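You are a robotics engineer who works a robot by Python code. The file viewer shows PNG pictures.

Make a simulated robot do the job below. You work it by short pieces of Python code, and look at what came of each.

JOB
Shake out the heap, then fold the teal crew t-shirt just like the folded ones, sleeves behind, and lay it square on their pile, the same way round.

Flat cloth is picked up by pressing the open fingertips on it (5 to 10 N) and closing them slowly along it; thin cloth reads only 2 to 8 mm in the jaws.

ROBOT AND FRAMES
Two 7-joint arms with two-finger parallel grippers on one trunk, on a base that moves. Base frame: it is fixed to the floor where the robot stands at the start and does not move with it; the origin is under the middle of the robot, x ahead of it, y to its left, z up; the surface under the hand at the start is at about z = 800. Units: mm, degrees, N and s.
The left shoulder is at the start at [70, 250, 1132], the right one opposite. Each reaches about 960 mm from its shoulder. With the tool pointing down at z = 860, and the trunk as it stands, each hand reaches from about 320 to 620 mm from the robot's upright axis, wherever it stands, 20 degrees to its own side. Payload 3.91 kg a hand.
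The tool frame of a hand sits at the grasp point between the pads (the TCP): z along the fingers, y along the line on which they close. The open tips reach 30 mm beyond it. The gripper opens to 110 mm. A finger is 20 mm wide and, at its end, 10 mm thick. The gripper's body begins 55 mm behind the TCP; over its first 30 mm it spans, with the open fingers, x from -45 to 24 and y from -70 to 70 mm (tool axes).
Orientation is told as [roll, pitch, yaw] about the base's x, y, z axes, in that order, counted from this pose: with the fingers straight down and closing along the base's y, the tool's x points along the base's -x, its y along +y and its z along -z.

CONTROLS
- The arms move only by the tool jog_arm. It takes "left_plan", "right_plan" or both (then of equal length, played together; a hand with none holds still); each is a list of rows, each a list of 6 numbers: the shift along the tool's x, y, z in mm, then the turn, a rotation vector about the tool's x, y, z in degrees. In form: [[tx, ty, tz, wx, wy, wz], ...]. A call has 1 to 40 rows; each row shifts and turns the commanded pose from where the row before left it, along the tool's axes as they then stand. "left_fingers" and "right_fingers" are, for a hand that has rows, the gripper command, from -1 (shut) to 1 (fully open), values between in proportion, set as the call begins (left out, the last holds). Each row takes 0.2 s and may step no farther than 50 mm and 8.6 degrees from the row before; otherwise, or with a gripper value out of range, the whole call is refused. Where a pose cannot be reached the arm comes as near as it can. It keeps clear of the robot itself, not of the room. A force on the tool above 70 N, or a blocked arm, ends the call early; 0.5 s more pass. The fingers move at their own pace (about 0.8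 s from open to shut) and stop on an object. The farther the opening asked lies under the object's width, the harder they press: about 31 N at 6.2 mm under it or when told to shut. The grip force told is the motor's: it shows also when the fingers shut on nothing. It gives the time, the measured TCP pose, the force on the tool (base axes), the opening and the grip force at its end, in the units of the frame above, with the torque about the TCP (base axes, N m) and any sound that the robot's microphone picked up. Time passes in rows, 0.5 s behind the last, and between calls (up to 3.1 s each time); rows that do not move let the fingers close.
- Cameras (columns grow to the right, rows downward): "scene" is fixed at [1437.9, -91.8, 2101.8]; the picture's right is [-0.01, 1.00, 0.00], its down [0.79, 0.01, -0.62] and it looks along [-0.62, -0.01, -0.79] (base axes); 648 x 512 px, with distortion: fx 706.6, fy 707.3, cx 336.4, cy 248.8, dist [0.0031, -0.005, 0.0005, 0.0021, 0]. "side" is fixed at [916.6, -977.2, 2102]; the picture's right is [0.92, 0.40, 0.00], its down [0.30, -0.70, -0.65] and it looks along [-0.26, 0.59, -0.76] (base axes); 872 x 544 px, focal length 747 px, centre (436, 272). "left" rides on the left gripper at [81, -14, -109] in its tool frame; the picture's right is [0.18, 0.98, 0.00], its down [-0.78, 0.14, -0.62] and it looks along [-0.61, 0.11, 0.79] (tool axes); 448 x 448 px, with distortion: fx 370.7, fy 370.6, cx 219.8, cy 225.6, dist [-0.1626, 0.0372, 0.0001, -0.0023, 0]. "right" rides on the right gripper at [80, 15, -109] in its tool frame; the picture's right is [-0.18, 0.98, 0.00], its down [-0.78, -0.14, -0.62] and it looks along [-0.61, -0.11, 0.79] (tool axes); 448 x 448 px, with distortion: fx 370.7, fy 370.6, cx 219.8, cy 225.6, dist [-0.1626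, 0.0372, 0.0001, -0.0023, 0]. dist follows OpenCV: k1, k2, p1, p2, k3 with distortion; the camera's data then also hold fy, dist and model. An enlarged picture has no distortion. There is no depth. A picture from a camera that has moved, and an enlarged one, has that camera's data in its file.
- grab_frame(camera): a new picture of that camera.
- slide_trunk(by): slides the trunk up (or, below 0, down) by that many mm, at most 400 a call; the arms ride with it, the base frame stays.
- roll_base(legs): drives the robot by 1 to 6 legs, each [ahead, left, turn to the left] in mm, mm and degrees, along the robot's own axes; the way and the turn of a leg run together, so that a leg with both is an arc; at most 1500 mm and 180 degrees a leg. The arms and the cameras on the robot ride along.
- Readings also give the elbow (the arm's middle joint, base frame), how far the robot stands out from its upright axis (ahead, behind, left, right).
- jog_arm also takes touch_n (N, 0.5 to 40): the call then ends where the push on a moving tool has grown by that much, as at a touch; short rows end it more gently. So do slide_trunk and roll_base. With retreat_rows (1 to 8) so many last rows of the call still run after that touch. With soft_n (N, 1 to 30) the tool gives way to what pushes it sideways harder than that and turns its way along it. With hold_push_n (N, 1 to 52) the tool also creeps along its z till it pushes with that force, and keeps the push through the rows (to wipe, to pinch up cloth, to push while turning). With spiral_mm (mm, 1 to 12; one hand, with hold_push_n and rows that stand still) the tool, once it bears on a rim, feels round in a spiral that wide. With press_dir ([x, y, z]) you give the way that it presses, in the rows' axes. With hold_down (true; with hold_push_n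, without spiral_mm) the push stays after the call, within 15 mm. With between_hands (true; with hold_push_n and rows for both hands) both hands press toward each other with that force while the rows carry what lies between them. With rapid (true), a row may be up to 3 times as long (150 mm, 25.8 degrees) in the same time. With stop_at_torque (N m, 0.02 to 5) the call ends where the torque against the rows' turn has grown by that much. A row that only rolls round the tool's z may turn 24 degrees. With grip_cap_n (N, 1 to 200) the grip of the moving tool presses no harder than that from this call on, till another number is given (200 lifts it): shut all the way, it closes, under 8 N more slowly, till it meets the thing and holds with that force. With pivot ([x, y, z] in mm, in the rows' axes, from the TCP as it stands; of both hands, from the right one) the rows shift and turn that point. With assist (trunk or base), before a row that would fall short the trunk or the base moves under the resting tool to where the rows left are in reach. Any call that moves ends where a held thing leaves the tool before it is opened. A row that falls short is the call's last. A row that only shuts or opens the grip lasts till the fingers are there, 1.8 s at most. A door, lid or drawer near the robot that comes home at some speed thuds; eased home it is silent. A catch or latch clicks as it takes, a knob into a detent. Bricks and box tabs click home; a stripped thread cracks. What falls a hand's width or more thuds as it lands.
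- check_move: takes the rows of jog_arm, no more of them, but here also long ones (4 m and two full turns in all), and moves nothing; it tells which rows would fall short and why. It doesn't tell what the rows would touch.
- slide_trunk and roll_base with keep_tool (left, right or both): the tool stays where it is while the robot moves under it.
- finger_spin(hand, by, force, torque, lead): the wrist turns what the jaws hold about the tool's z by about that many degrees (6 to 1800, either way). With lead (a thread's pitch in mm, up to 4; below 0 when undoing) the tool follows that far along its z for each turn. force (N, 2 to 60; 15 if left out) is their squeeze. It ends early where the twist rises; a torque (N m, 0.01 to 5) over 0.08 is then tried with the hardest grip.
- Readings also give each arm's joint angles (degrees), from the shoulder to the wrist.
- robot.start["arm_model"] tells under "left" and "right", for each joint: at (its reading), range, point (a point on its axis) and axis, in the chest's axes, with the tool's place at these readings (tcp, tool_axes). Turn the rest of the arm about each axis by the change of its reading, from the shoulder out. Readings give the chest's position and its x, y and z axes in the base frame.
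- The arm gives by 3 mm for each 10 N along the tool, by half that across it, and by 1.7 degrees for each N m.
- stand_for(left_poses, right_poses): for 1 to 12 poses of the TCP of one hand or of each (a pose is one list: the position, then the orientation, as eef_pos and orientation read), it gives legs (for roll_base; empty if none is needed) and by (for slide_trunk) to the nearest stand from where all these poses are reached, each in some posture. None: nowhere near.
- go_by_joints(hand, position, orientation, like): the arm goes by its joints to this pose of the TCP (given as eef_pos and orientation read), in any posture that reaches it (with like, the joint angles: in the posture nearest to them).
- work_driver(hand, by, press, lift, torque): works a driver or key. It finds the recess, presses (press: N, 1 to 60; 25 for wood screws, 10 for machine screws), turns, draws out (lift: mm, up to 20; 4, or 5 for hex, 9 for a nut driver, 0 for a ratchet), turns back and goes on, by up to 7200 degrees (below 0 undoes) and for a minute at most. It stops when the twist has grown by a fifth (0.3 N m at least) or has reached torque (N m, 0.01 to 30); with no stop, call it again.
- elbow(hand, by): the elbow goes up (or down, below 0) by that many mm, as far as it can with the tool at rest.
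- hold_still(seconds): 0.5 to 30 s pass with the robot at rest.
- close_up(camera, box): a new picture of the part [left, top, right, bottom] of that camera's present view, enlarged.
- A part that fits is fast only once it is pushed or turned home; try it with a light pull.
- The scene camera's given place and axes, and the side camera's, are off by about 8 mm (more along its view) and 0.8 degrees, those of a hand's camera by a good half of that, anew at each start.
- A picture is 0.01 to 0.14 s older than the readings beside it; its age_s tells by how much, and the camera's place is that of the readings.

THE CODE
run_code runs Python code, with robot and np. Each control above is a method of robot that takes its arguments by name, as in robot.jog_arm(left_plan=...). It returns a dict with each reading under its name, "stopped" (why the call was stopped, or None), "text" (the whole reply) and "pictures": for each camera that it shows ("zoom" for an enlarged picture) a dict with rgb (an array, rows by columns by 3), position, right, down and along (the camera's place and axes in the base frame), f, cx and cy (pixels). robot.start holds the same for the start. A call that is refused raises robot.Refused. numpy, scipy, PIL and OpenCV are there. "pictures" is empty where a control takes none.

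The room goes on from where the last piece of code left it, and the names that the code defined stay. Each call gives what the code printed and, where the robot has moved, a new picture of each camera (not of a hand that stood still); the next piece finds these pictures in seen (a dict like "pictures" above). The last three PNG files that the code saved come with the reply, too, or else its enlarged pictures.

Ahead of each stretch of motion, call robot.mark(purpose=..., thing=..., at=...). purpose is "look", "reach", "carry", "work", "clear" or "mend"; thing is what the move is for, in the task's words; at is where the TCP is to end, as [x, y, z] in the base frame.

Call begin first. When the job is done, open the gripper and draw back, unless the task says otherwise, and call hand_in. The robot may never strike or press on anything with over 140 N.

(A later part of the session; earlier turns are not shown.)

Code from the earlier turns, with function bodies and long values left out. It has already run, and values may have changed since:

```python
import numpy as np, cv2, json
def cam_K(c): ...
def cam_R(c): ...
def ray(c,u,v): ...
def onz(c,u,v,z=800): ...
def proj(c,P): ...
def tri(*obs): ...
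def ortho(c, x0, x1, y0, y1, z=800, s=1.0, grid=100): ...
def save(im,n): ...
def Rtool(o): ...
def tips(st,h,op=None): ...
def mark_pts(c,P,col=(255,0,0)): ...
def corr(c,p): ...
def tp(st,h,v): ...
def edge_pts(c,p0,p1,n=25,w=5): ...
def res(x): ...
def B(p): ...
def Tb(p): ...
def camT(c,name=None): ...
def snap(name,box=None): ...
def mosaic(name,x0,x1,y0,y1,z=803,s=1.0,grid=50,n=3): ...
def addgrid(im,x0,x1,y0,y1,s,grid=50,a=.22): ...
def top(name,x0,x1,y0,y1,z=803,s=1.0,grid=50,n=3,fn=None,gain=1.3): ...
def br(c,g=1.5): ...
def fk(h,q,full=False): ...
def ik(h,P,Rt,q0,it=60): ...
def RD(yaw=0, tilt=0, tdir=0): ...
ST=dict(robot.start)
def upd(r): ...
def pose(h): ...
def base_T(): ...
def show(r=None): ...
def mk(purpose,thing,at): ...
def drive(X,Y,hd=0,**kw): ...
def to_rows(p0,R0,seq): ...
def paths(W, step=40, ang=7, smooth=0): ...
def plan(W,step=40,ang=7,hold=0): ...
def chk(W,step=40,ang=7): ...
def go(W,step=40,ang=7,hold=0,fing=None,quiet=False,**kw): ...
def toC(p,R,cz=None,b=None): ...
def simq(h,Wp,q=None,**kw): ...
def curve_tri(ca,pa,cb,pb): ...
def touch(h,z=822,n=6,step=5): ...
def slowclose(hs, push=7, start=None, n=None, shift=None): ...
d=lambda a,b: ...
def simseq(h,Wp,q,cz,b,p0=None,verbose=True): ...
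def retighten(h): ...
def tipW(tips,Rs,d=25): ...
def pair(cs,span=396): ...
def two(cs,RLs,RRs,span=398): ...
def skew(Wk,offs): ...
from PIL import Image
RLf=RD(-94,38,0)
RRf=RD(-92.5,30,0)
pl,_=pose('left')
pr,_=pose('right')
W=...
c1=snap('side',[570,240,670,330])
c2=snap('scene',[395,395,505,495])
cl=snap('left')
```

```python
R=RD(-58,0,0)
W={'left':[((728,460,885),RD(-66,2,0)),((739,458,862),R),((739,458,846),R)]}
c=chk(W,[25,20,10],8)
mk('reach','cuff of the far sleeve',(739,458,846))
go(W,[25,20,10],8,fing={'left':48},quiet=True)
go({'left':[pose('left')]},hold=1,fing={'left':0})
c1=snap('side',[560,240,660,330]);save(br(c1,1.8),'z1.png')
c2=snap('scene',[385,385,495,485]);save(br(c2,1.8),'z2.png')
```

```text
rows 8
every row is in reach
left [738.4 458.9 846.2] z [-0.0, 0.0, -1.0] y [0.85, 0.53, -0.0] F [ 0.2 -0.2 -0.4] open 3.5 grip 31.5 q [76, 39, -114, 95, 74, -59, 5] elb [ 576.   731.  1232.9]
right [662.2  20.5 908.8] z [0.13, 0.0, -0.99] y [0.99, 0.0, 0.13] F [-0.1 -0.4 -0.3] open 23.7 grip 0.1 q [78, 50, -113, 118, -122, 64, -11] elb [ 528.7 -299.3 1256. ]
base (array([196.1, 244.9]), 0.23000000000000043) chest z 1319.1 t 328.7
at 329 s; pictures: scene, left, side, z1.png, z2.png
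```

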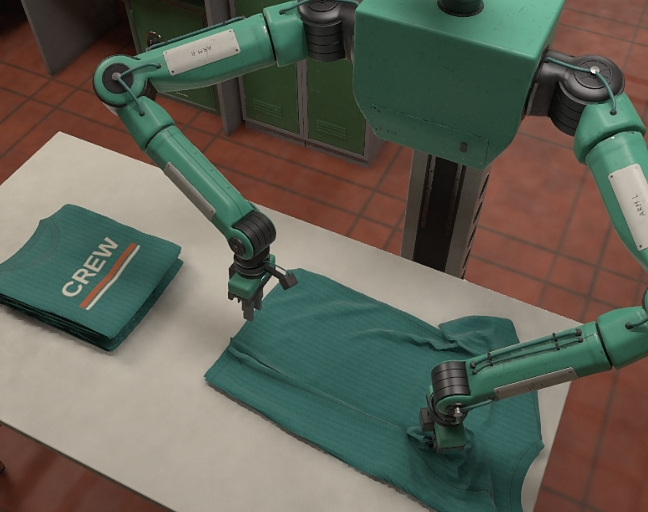

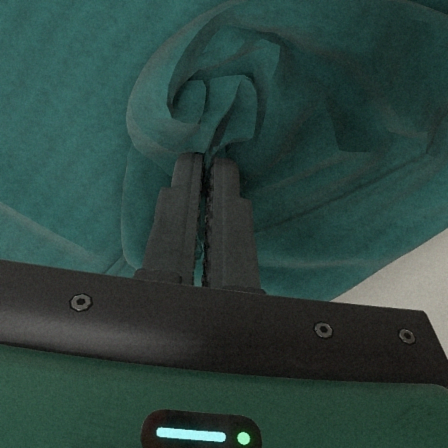

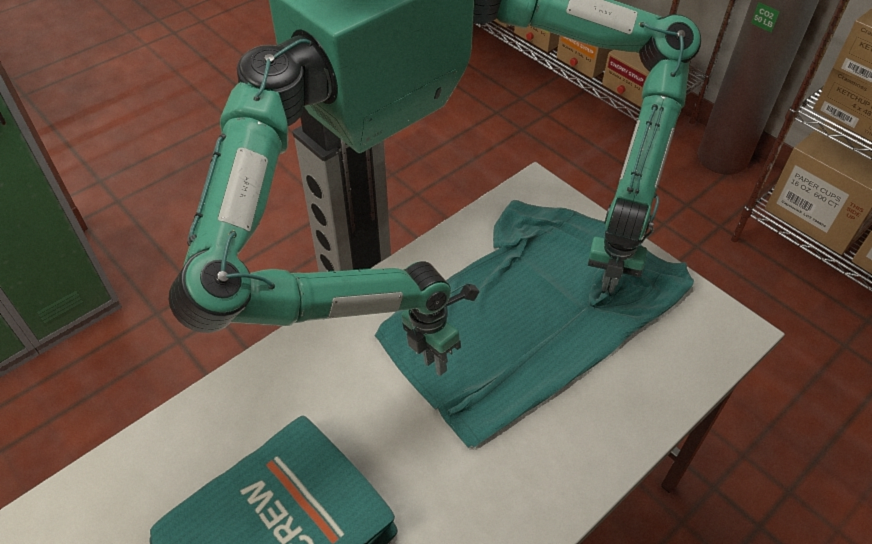

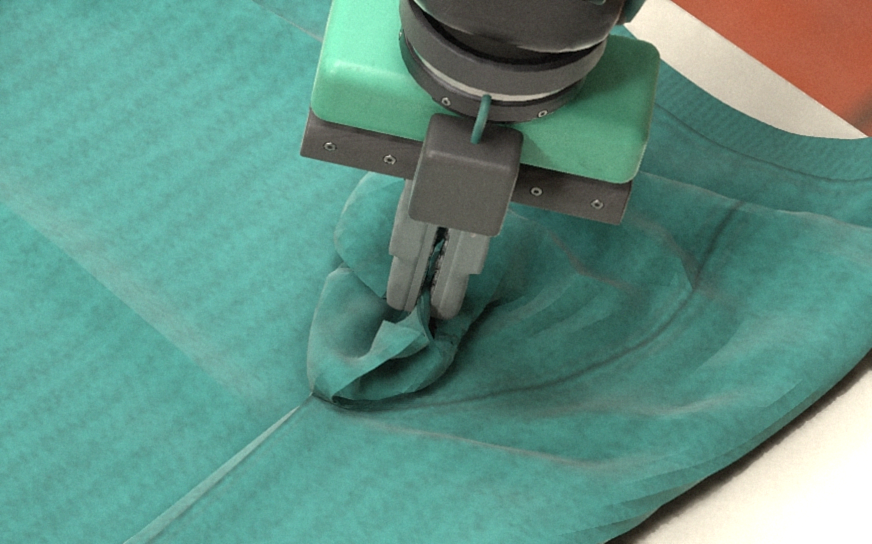

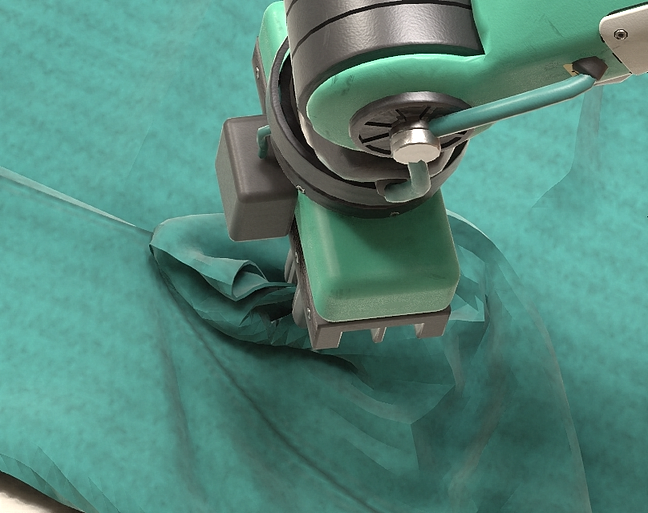

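```python
tips=[(732,453,832),(712,436,836),(694,420,830)]
Rs=[RD(-58,8,34),RD(-58,20,34),RD(-58,30,34)]
W={'left':tipW(tips,Rs,30)}
c=chk(W,15,6)
mk('work','draw the far sleeve flat',W['left'][-1][0])
go(W,15,6)
top('side',600,880,330,660,818,3,grid=20,fn='t1.png',gain=1.9)
top('scene',600,880,330,660,818,3,grid=20,fn='t2.png',gain=1.9)
```

```text
rows 7
every row is in reach
left [682.2 411.6 854.8] z [0.42, 0.28, -0.86] y [0.73, 0.46, 0.5] F [ 0.2  0.1 -0.7] open 3.5 grip 30.9 q [74, 30, -121, 111, 35, -81, 44] elb [ 603.3  676.4 1210. ]
right [662.1  20.3 908.7] z [0.13, 0.0, -0.99] y [0.99, 0.0, 0.13] F [-0.1 -0.2  0.2] open 23.7 grip 0.1 q [78, 50, -113, 118, -122, 64, -11] elb [ 528.7 -299.3 1256. ]
base (array([196.1, 244.9]), 0.23000000000000043) chest z 1319.5 t 331.2
at 331 s; pictures: scene, left, side, t1.png, t2.png
```

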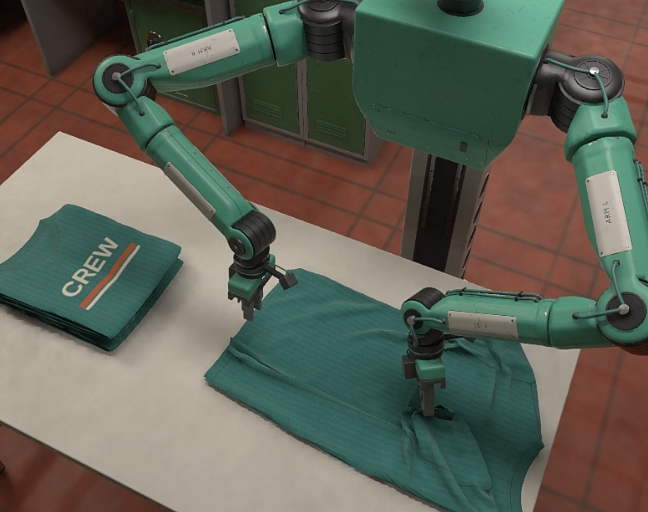

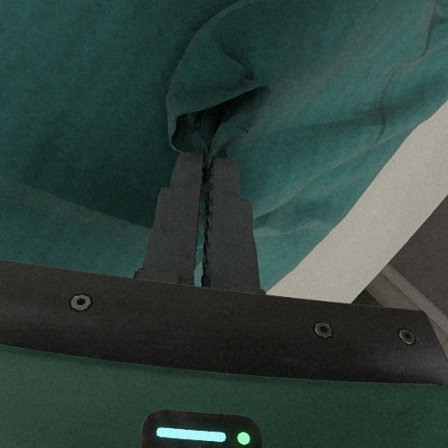

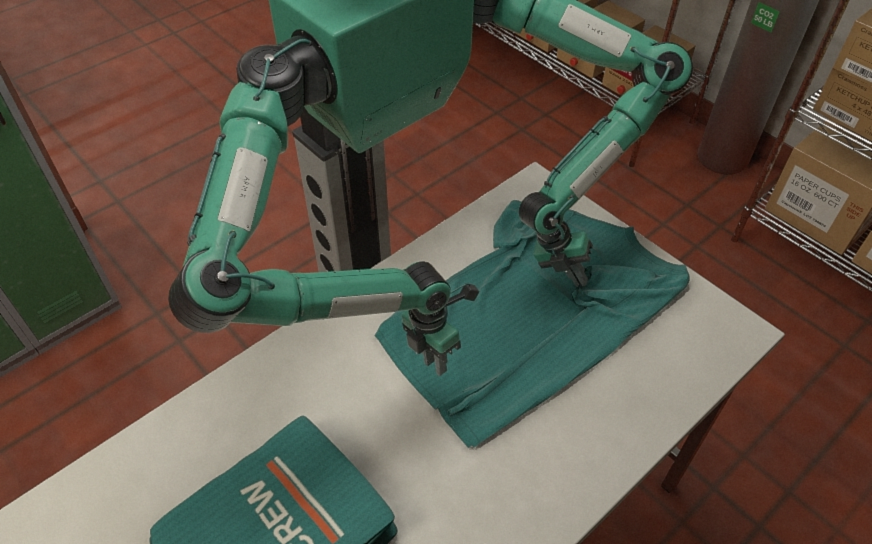

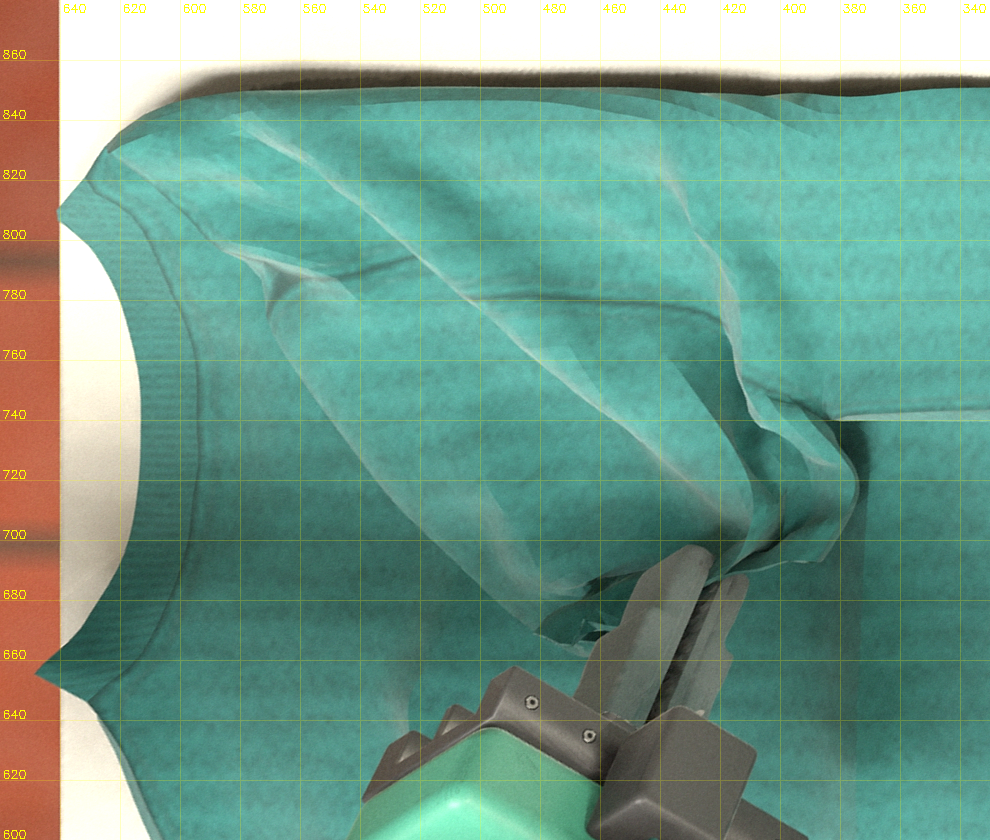

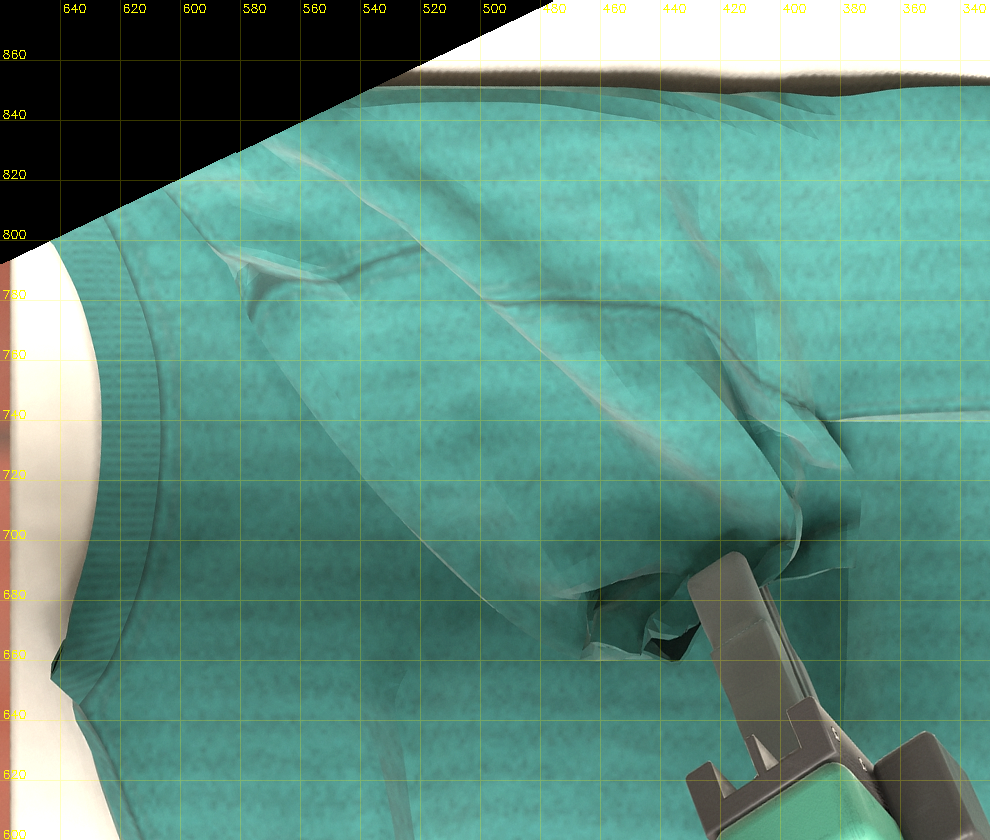

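```python
R=RD(-58,30,34)
go({'left':tipW([(702,428,823)],[R],30)},10,6,quiet=True)
pl,_=pose('left')
mk('clear','far sleeve',(620,400,930))
go({'left':[(pl,R)]},hold=1,fing={'left':20},quiet=True)
W={'left':[(pl-R[:,2]*32,R),((640,410,915),RD(-70,15,34)),((610,440,940),RD(-85,4,34))]}
c=chk(W,25,7)
go(W,25,7)
top('side',330,1100,-150,720,806,1.2,fn='t1.png',gain=1.4)
top('scene',330,1100,-150,720,806,1.2,fn='t2.png',gain=1.4)
```

```text
rows 8
every row is in reach
left [610.1 439.5 940.1] z [0.06, 0.04, -1.0] y [0.99, 0.08, 0.06] F [ 0.1 -0.  -0.7] open 20.5 grip 0.1 q [87, 45, -121, 126, 63, -67, 4] elb [ 560.   763.3 1294.1]
right [662.1  20.7 908.9] z [0.13, 0.0, -0.99] y [0.99, 0.0, 0.13] F [-0.2  0.  -0.1] open 23.7 grip 0.0 q [78, 50, -113, 118, -122, 64, -12] elb [ 528.7 -299.3 1256. ]
base (array([196.1, 244.9]), 0.23000000000000043) chest z 1319.9 t 335.1
at 335 s; pictures: scene, left, side, t1.png, t2.png
```

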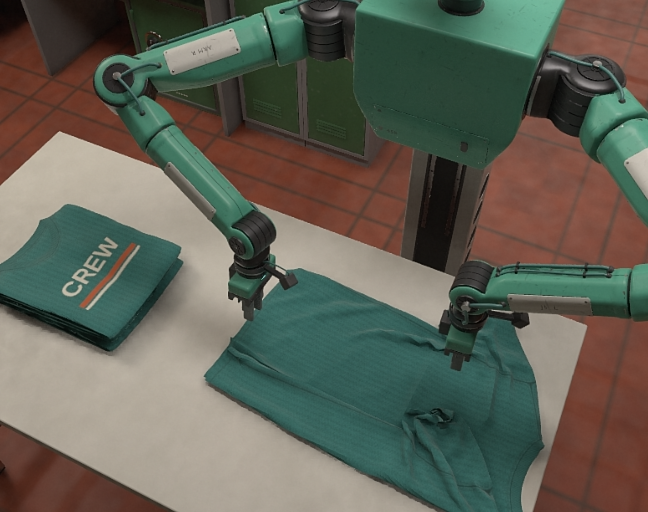

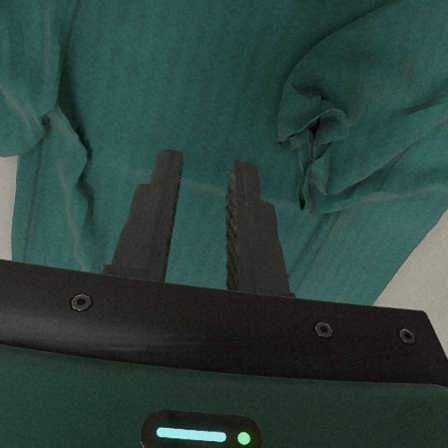

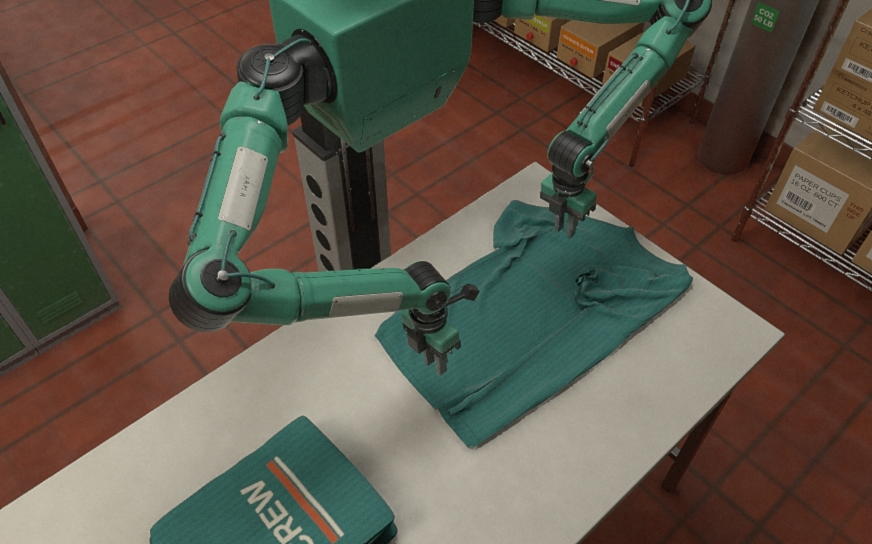

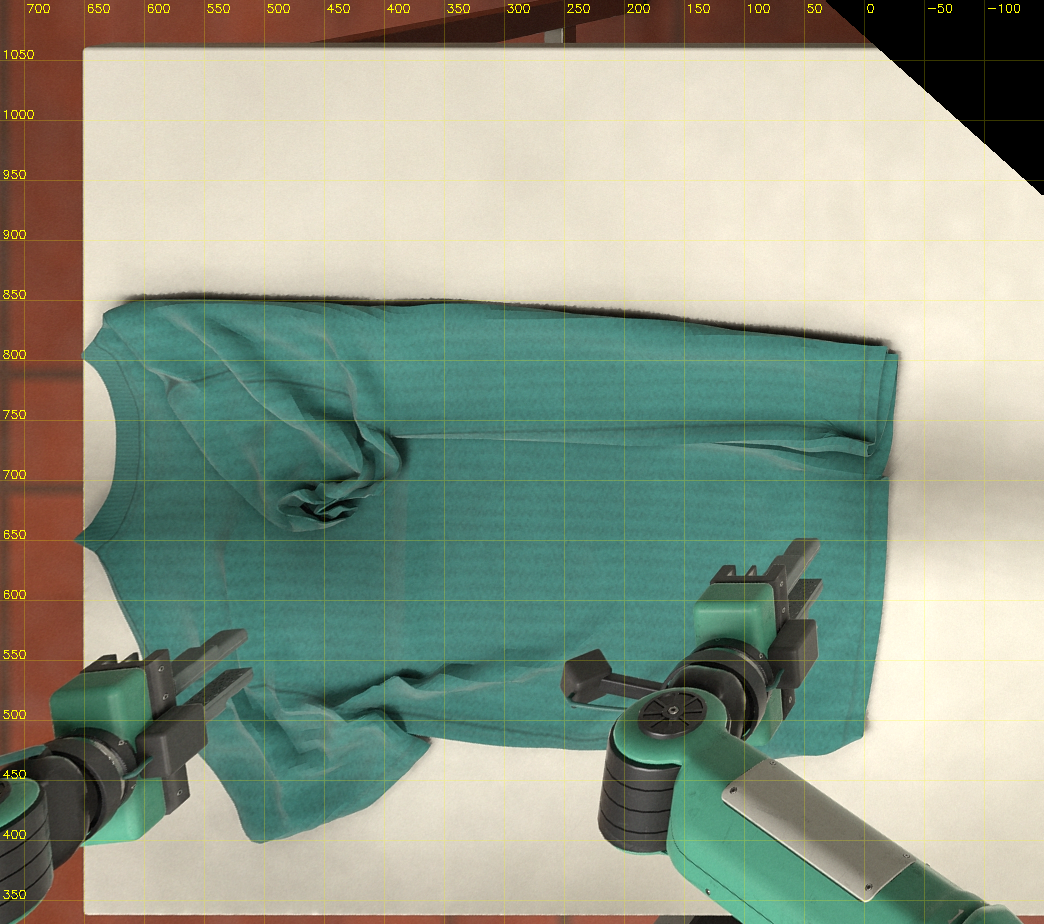

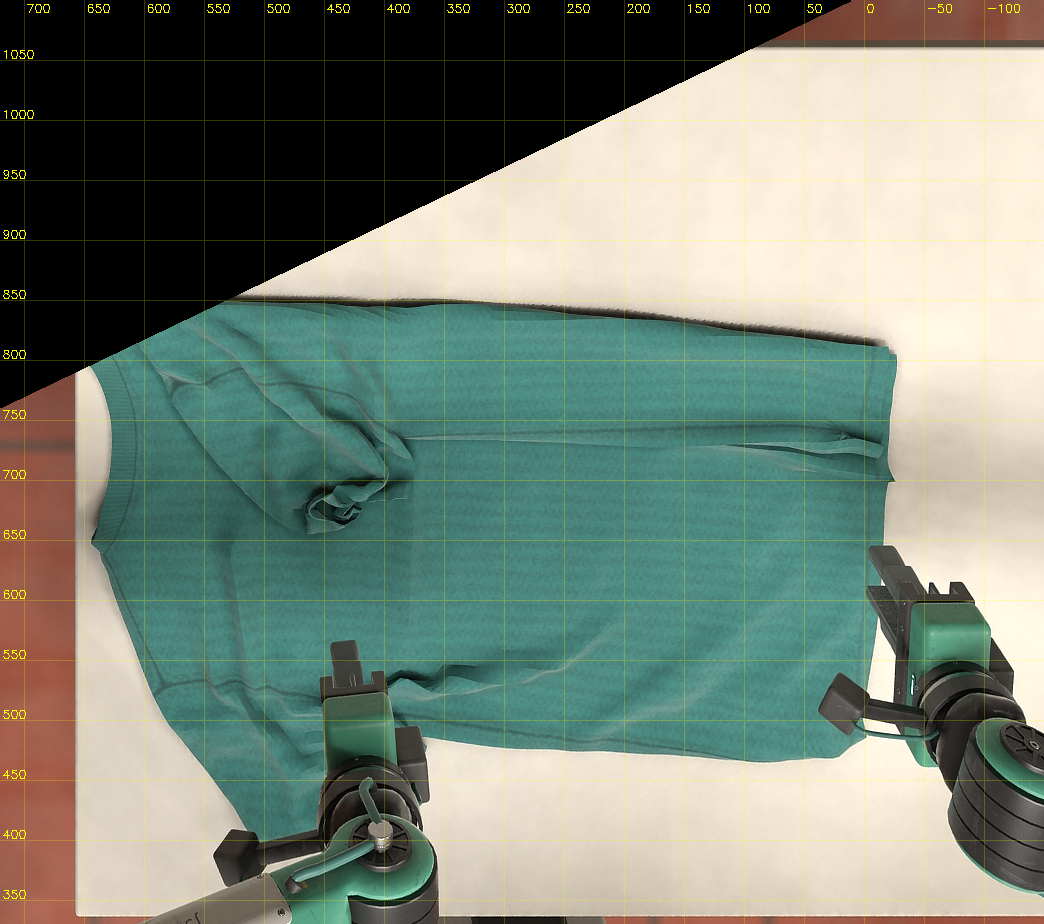

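```python
top('scene',400,640,-60,240,803,3.4,grid=20,fn='t2.png',gain=1.7)
top('side',360,680,300,680,803,2.8,grid=20,fn='t1.png',gain=1.7)
c2=snap('scene',[255,245,345,335]);save(br(c2,1.8),'z2.png')
```

```text
at 335 s; pictures: t2.png, t1.png, z2.png
```

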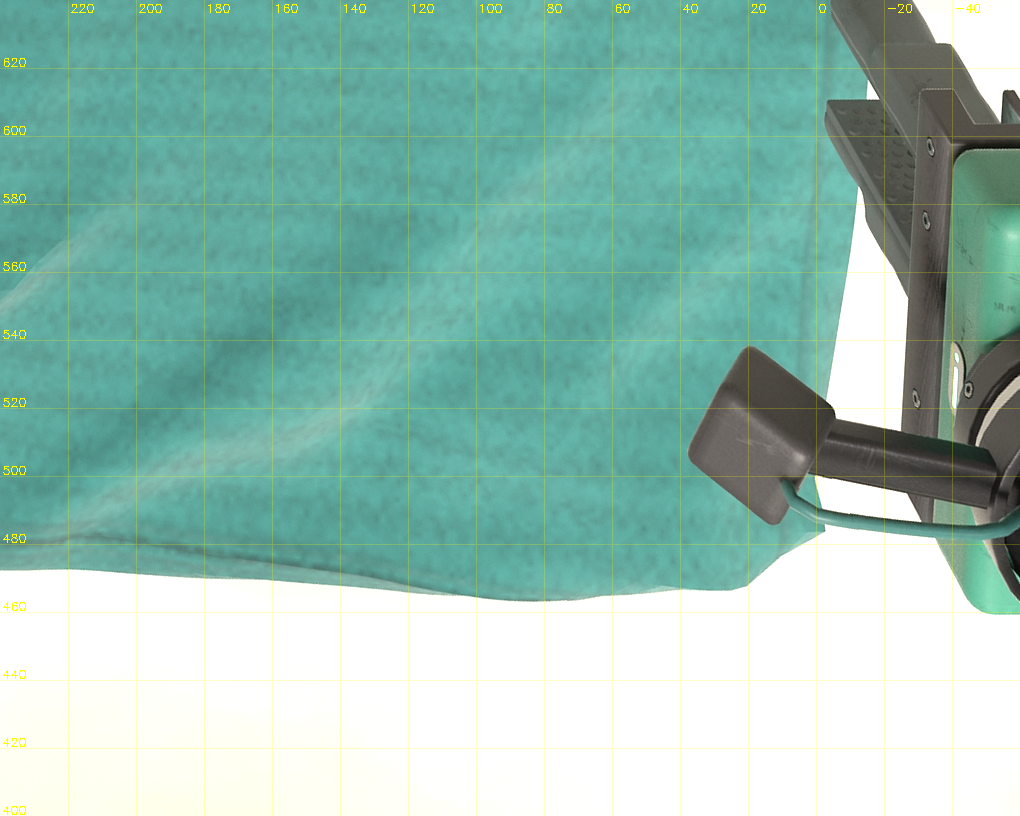

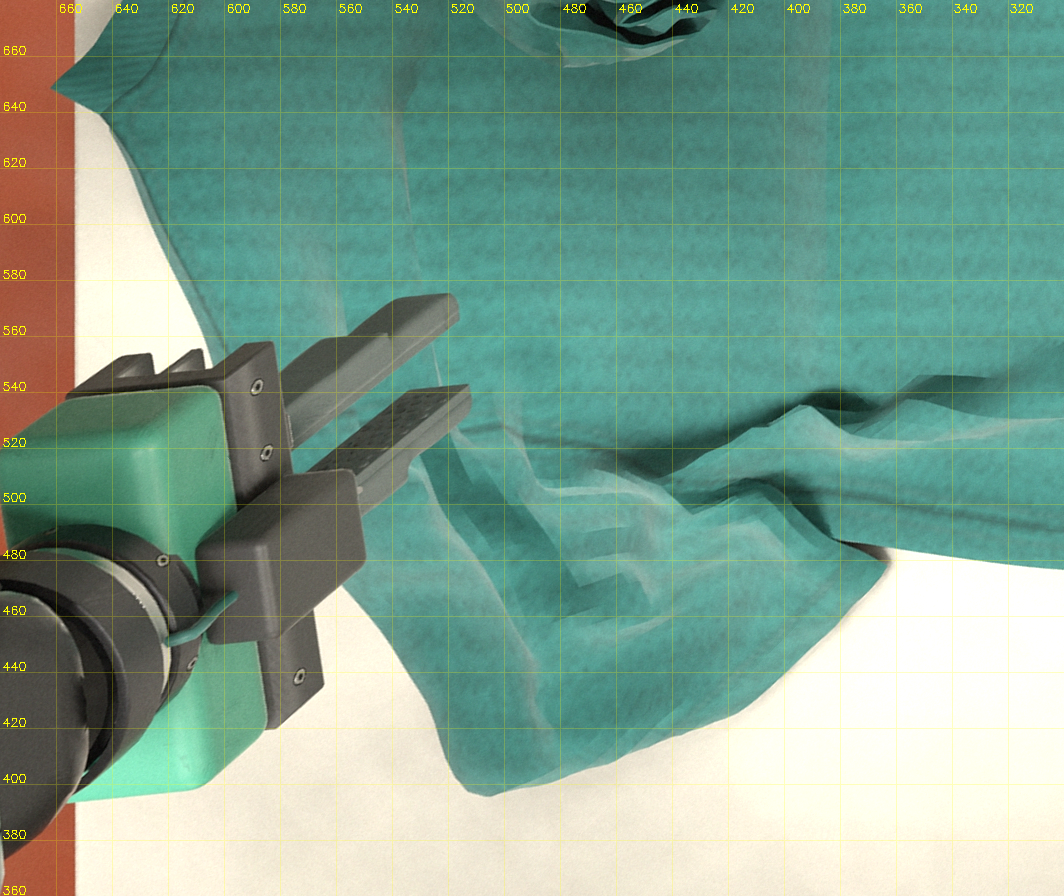

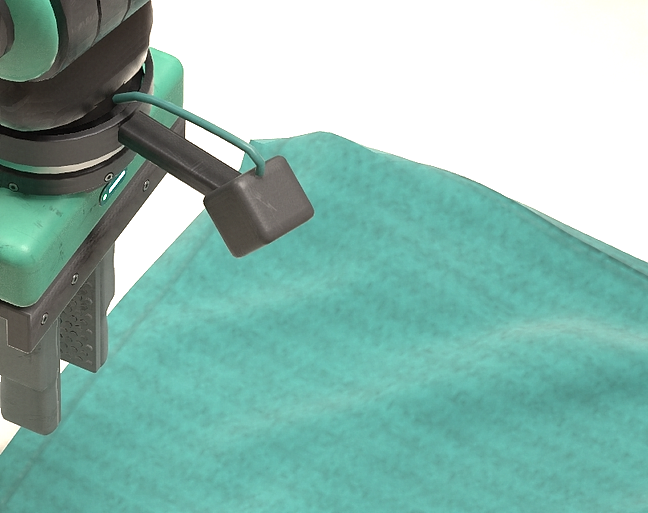

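```python
Lw=[((470,460,930),RD(-78,5,17)),((421,474,834),RD(-73,7,17))]+tipW([(450,474,900),(520,472,950),(600,470,960),(680,466,920),(750,462,822)],[RD(-76,3,17),RD(-80,0,0),RD(-85,8,180),RD(-90,15,180),RD(-92,22,180)],30)
Rw=[((540,30,900),RD(-90,7,0)),((480,35,834),RD(-90,7,0))]+tipW([(490,35,835),(520,34,858),(550,33,865),(585,32,848),(612,31,820)],[RD(-90,3,0),RD(-90,3,180),RD(-91,12,180),RD(-92,20,180),RD(-92,28,180)],30)
for bx in (196,150,110):
    print('base',bx)
    for h,Wp in (('left',Lw),('right',Rw)):
        p0=pose(h);p0=(p0[0]+[bx-196,0,0],p0[1])
        simseq(h,Wp,ST[h+'_joint angles'],1320,(bx,245,0),p0)
c=chk({'left':Lw,'right':Rw},45,8)
```

```text
base 196
   left [470. 460. 930.] [77, 50, -127, 143, 42, -74, 26] SHORT 3
   left [421. 474. 834.] [61, 49, -133, 136, 20, -72, 38] 
   left [448.5 473.5 930. ] [77, 53, -129, 143, 43, -71, 26] SHORT 14
   left [520. 472. 980.] [91, 55, -125, 141, 62, -69, 11] SHORT 4
   left [604.2 470.  989.7] [96, 50, -122, 125, 85, -67, -12] 
   left [687.8 466.  949. ] [91, 41, -120, 103, 97, -68, -32] 
   left [761.2 462.  849.8] [78, 29, -118, 74, 106, -71, -52] 
   right [540.  30. 900.] [71, 53, -118, 133, -137, 70, 3] 
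   right [480.  35. 834.] [60, 50, -122, 131, -152, 69, 11] 
   right [488.4  35.  865. ] [65, 51, -121, 133, -141, 69, 7] 
   right [521.6  34.  888. ] [72, 51, -118, 130, -125, 67, -1] 
   right [556.2  33.  894.3] [76, 49, -117, 122, -107, 67, -12] 
   right [595.3  32.  876.2] [76, 44, -115, 109, -93, 68, -23] 
   right [626.1  31.  846.5] [73, 39, -115, 96, -83, 72, -34] 
base 150
   left [470. 460. 930.] [81, 50, -125, 138, 48, -70, 21] 
   left [421. 474. 834.] [66, 49, -130, 132, 27, -68, 33] 
   left [448.5 473.5 930. ] [81, 54, -127, 141, 47, -69, 22] 
   left [520. 472. 980.] [92, 53, -123, 134, 68, -67, 5] 
   left [604.2 470.  989.7] [95, 47, -120, 117, 89, -68, -18] 
   left [687.8 466.  949. ] [89, 38, -118, 95, 101, -70, -38] 
   left [761.2 462.  849.8] [77, 24, -116, 62, 108, -75, -59] 
   right [540.  30. 900.] [74, 51, -116, 127, -131, 67, -2] 
   right [480.  35. 834.] [64, 49, -120, 126, -145, 66, 7] 
   right [488.4  35.  865. ] [69, 50, -119, 128, -135, 66, 2] 
   right [521.6  34.  888. ] [75, 49, -117, 124, -119, 66, -7] 
   right [556.2  33.  894.3] [78, 46, -115, 115, -101, 67, -18] 
   right [595.3  32.  876.2] [77, 42, -114, 102, -89, 70, -29] 
   right [626.1  31.  846.5] [73, 36, -113, 87, -80, 74, -40] 
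base 110
   left [470. 460. 930.] [83, 50, -124, 133, 53, -68, 16] 
   left [421. 474. 834.] [69, 49, -128, 129, 33, -65, 28] 
   left [448.5 473.5 930. ] [83, 53, -126, 136, 53, -67, 17] 
   left [520. 472. 980.] [93, 52, -122, 128, 73, -66, 0] 
   left [604.2 470.  989.7] [95, 45, -119, 110, 92, -69, -23] 
   left [687.8 466.  949. ] [88, 35, -117, 86, 103, -72, -43] 
   left [761.2 462.  849.8] [75, 19, -114, 49, 110, -78, -65] 
   right [540.  30. 900.] [76, 50, -114, 122, -126, 65, -7] 
   right [480.  35. 834.] [66, 48, -118, 122, -139, 63, 2] 
   right [488.4  35.  865. ] [71, 49, -117, 123, -129, 65, -3] 
   right [521.6  34.  888. ] [76, 47, -116, 118, -114, 65, -12] 
   right [556.2  33.  894.3] [78, 44, -114, 109, -98, 68, -23] 
   right [595.3  32.  876.2] [77, 39, -113, 95, -86, 71, -34] 
   right [626.1  31.  846.5] [73, 32, -112, 79, -77, 77, -45] 
rows 20
left hand would fall short: row 10 (row 10: joint 4 at its end (1 is at the shoulder); short by 23.0 mm and 1.0 degrees; another posture of the arm reaches the last pose; with assist the robot looks for a place from which the rows are in reach)
at 335 s; pictures: scene, side
```

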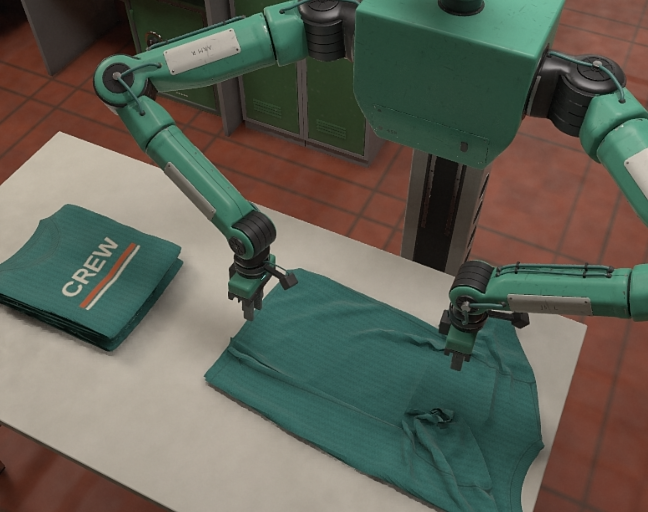

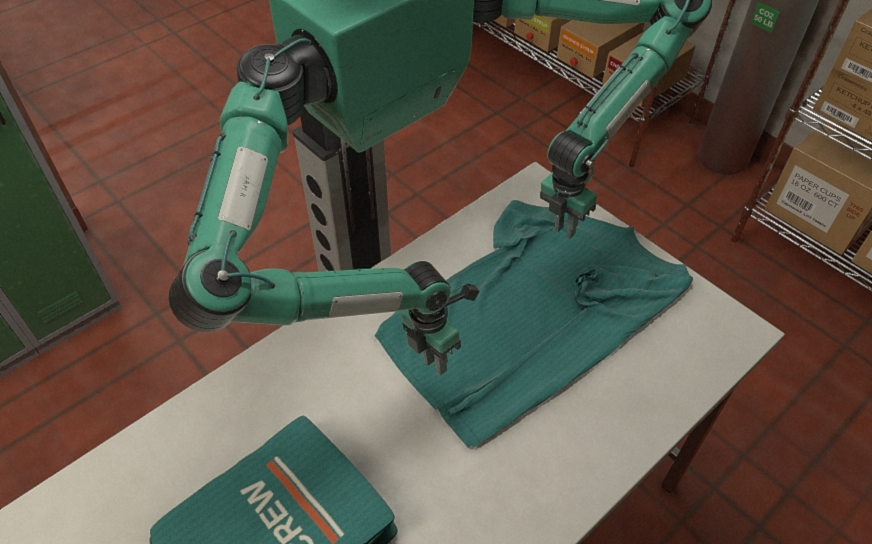

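```python
mk('reach','near sleeve and near hem corner',(421,474,842))
r=drive(108,232,0)
print(r['stopped'],base_T())
RLn=RD(-73,7,17);RRn=RD(-90,7,0)
W={'left':[((450,466,900),RD(-76,6,17)),((421,474,862),RLn)],'right':[((505,32,885),RRn),((480,38,862),RRn)]}
c=chk(W,30,7)
if 'every row' in c['text']:
    go(W,30,7,fing={'left':52,'right':52})
    cl=snap('left');cr=snap('right')
    im=np.hstack([br(cl,1.5),br(cr,1.5)]);save(np.array(Image.fromarray(im).resize((1792,896),Image.LANCZOS)),'h.png')
    top('side',330,1100,-150,720,804,1.2,fn='t1.png',gain=1.4)
```

```text
None (array([105.2, 234.8]), 0.030000000000001137)
rows 6
every row is in reach
left [421.3 473.2 862.8] z [0.12, 0.04, -0.99] y [0.95, 0.29, 0.13] F [ 0.2 -0.  -0.5] open 52.4 grip 0.0 q [69, 54, -124, 133, 35, -68, 24] elb [ 405.4  795.7 1220.8]
right [479.6  38.2 862.9] z [0.12, -0.0, -0.99] y [0.99, -0.0, 0.12] F [-0.3 -0.1 -0.1] open 51.8 grip 0.0 q [69, 47, -117, 126, -137, 68, 4] elb [ 440.9 -297.9 1208. ]
base (array([105.5, 234.8]), 0.030000000000001137) chest z 1319.7 t 339.1
at 339 s; pictures: scene, right, left, side, h.png, t1.png
```

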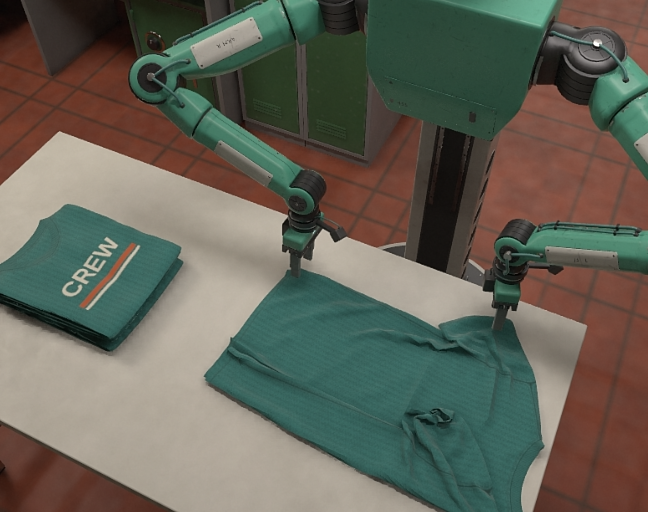

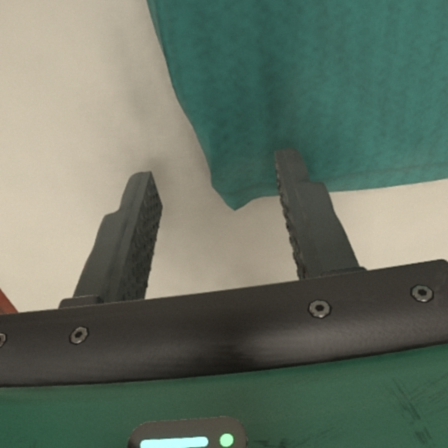

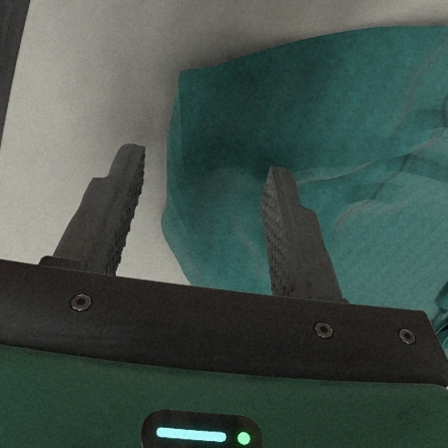

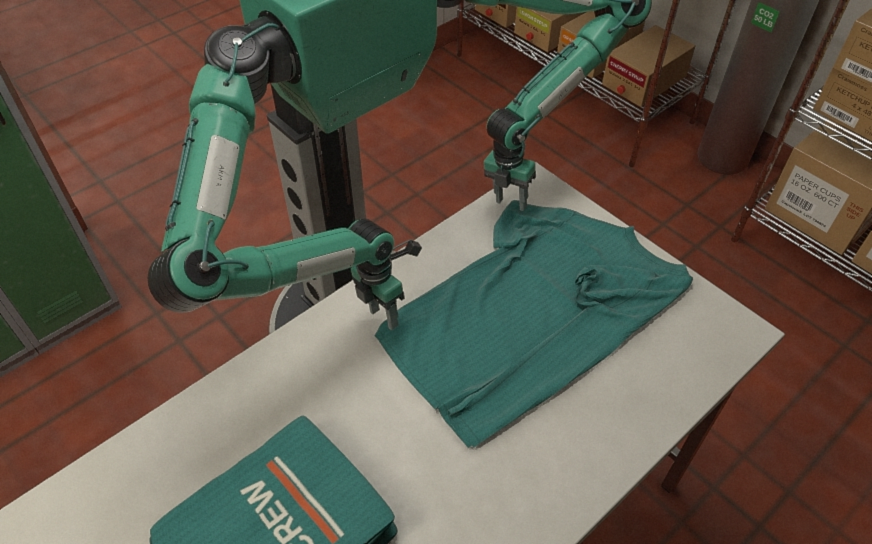

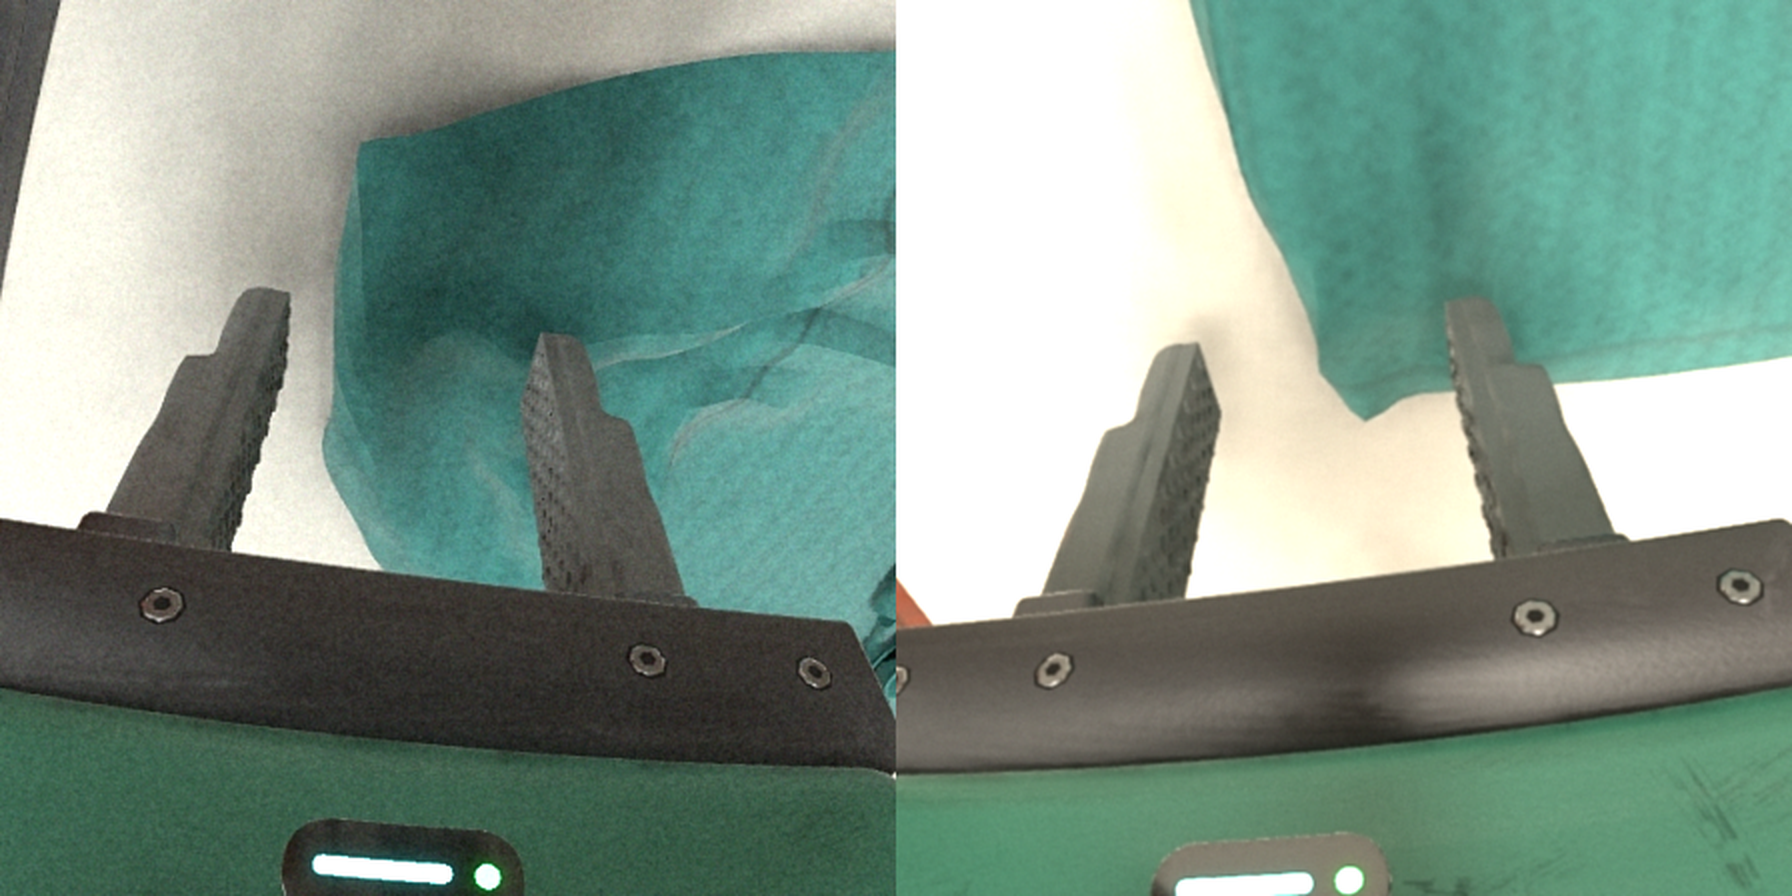

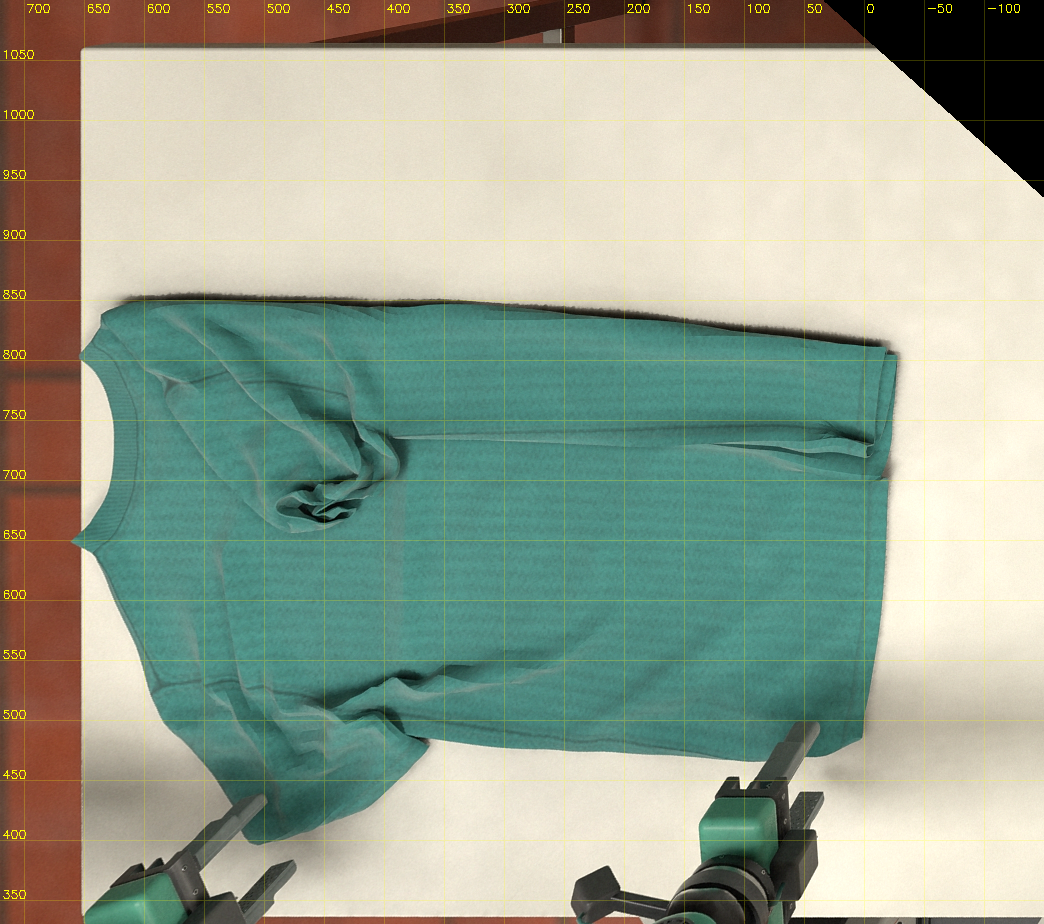

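```python
for uv in [(180,72),(168,130),(167,180),(162,220)]:
    print('L',uv,onz(cl,*uv,803),onz(cl,*uv,812))
for uv in [(160,40),(176,95),(200,145),(212,185),(235,209),(280,195)]:
    print('R',uv,onz(cr,*uv,803),onz(cr,*uv,810))
for h in ('left','right'):
    p,R=pose(h);print(h,p+R[:,2]*30-R[:,1]*26,p+R[:,2]*30+R[:,1]*26)
```

```text
L (180, 72) [397.5 502.2 803. ] [396.1 504.4 812. ]
L (168, 130) [403.5 474.4 803. ] [401.8 478.1 812. ]
L (167, 180) [413.8 448.2 803. ] [411.6 453.3 812. ]
L (162, 220) [421.2 422.6 803. ] [418.6 429.1 812. ]
R (160, 40) [471.2  92.6 803. ] [471.6  93.7 810. ]
R (176, 95) [472.1  67.5 803. ] [472.4  69.7 810. ]
R (200, 145) [477.5  40.4 803. ] [477.6  43.6 810. ]
R (212, 185) [478.9  16.3 803. ] [478.9  20.5 810. ]
R (235, 209) [488.4  -2.4 803. ] [488.1   2.6 810. ]
R (280, 195) [514.7   0.3 803. ] [513.3   5.2 810. ]
left [400.2 466.9 829.8] [449.5 481.9 836.3]
right [457.5  38.2 829.9] [509.1  38.1 836.3]
at 339 s; pictures: none, as the robot has not moved
```

```python
W={'left':[((420,473,842),RLn)],'right':[((485,38,843),RRn)]}
go(W,12,7,quiet=True)
Z=[[0]*6]
r=upd(robot.jog_arm(left_plan=Z*5,right_plan=Z*5,hold_push_n=7));show(r)
r=upd(robot.jog_arm(left_plan=Z*6,right_plan=Z*6,hold_push_n=7,left_fingers=-1,right_fingers=-1));show(r)
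cl=snap('left');cr=snap('right')
im=np.hstack([br(cl,1.7),br(cr,1.5)]);save(np.array(Image.fromarray(im).resize((1792,896),Image.LANCZOS)),'h.png')
top('side',330,1100,-150,720,804,1.2,fn='t1.png',gain=1.4)
```

```text
left [419.9 473.4 833.6] z [0.11, 0.04, -0.99] y [0.95, 0.29, 0.12] F [-0.6  2.3 10.6] open 52.2 grip 0.0 q [66, 53, -124, 129, 33, -66, 24] elb [ 406.9  789.6 1205. ]
right [485.6  37.5 836.9] z [0.12, 0.0, -0.99] y [0.99, -0.0, 0.12] F [ 0.6 -0.7  8. ] open 51.3 grip 0.1 q [66, 46, -117, 121, -138, 65, 2] elb [ 440.7 -292.5 1195.1]
base (array([105.5, 234.8]), 0.030000000000001137) chest z 1320.2 t 341.3
left [421.2 473.5 831.4] z [0.12, 0.03, -0.99] y [0.95, 0.29, 0.12] F [-0.   0.8  6.9] open 4.8 grip 30.9 q [65, 53, -124, 128, 32, -65, 24] elb [ 406.1  789.2 1204. ]
right [486.3  38.  834.3] z [0.12, -0.0, -0.99] y [0.99, -0.0, 0.12] F [ 0.1 -0.3  6.2] open 3.5 grip 31.0 q [66, 45, -117, 121, -138, 65, 3] elb [ 440.3 -291.5 1192.8]
base (array([105.5, 234.8]), 0.030000000000001137) chest z 1319.9 t 343.7
at 344 s; pictures: scene, right, left, side, h.png, t1.png
```

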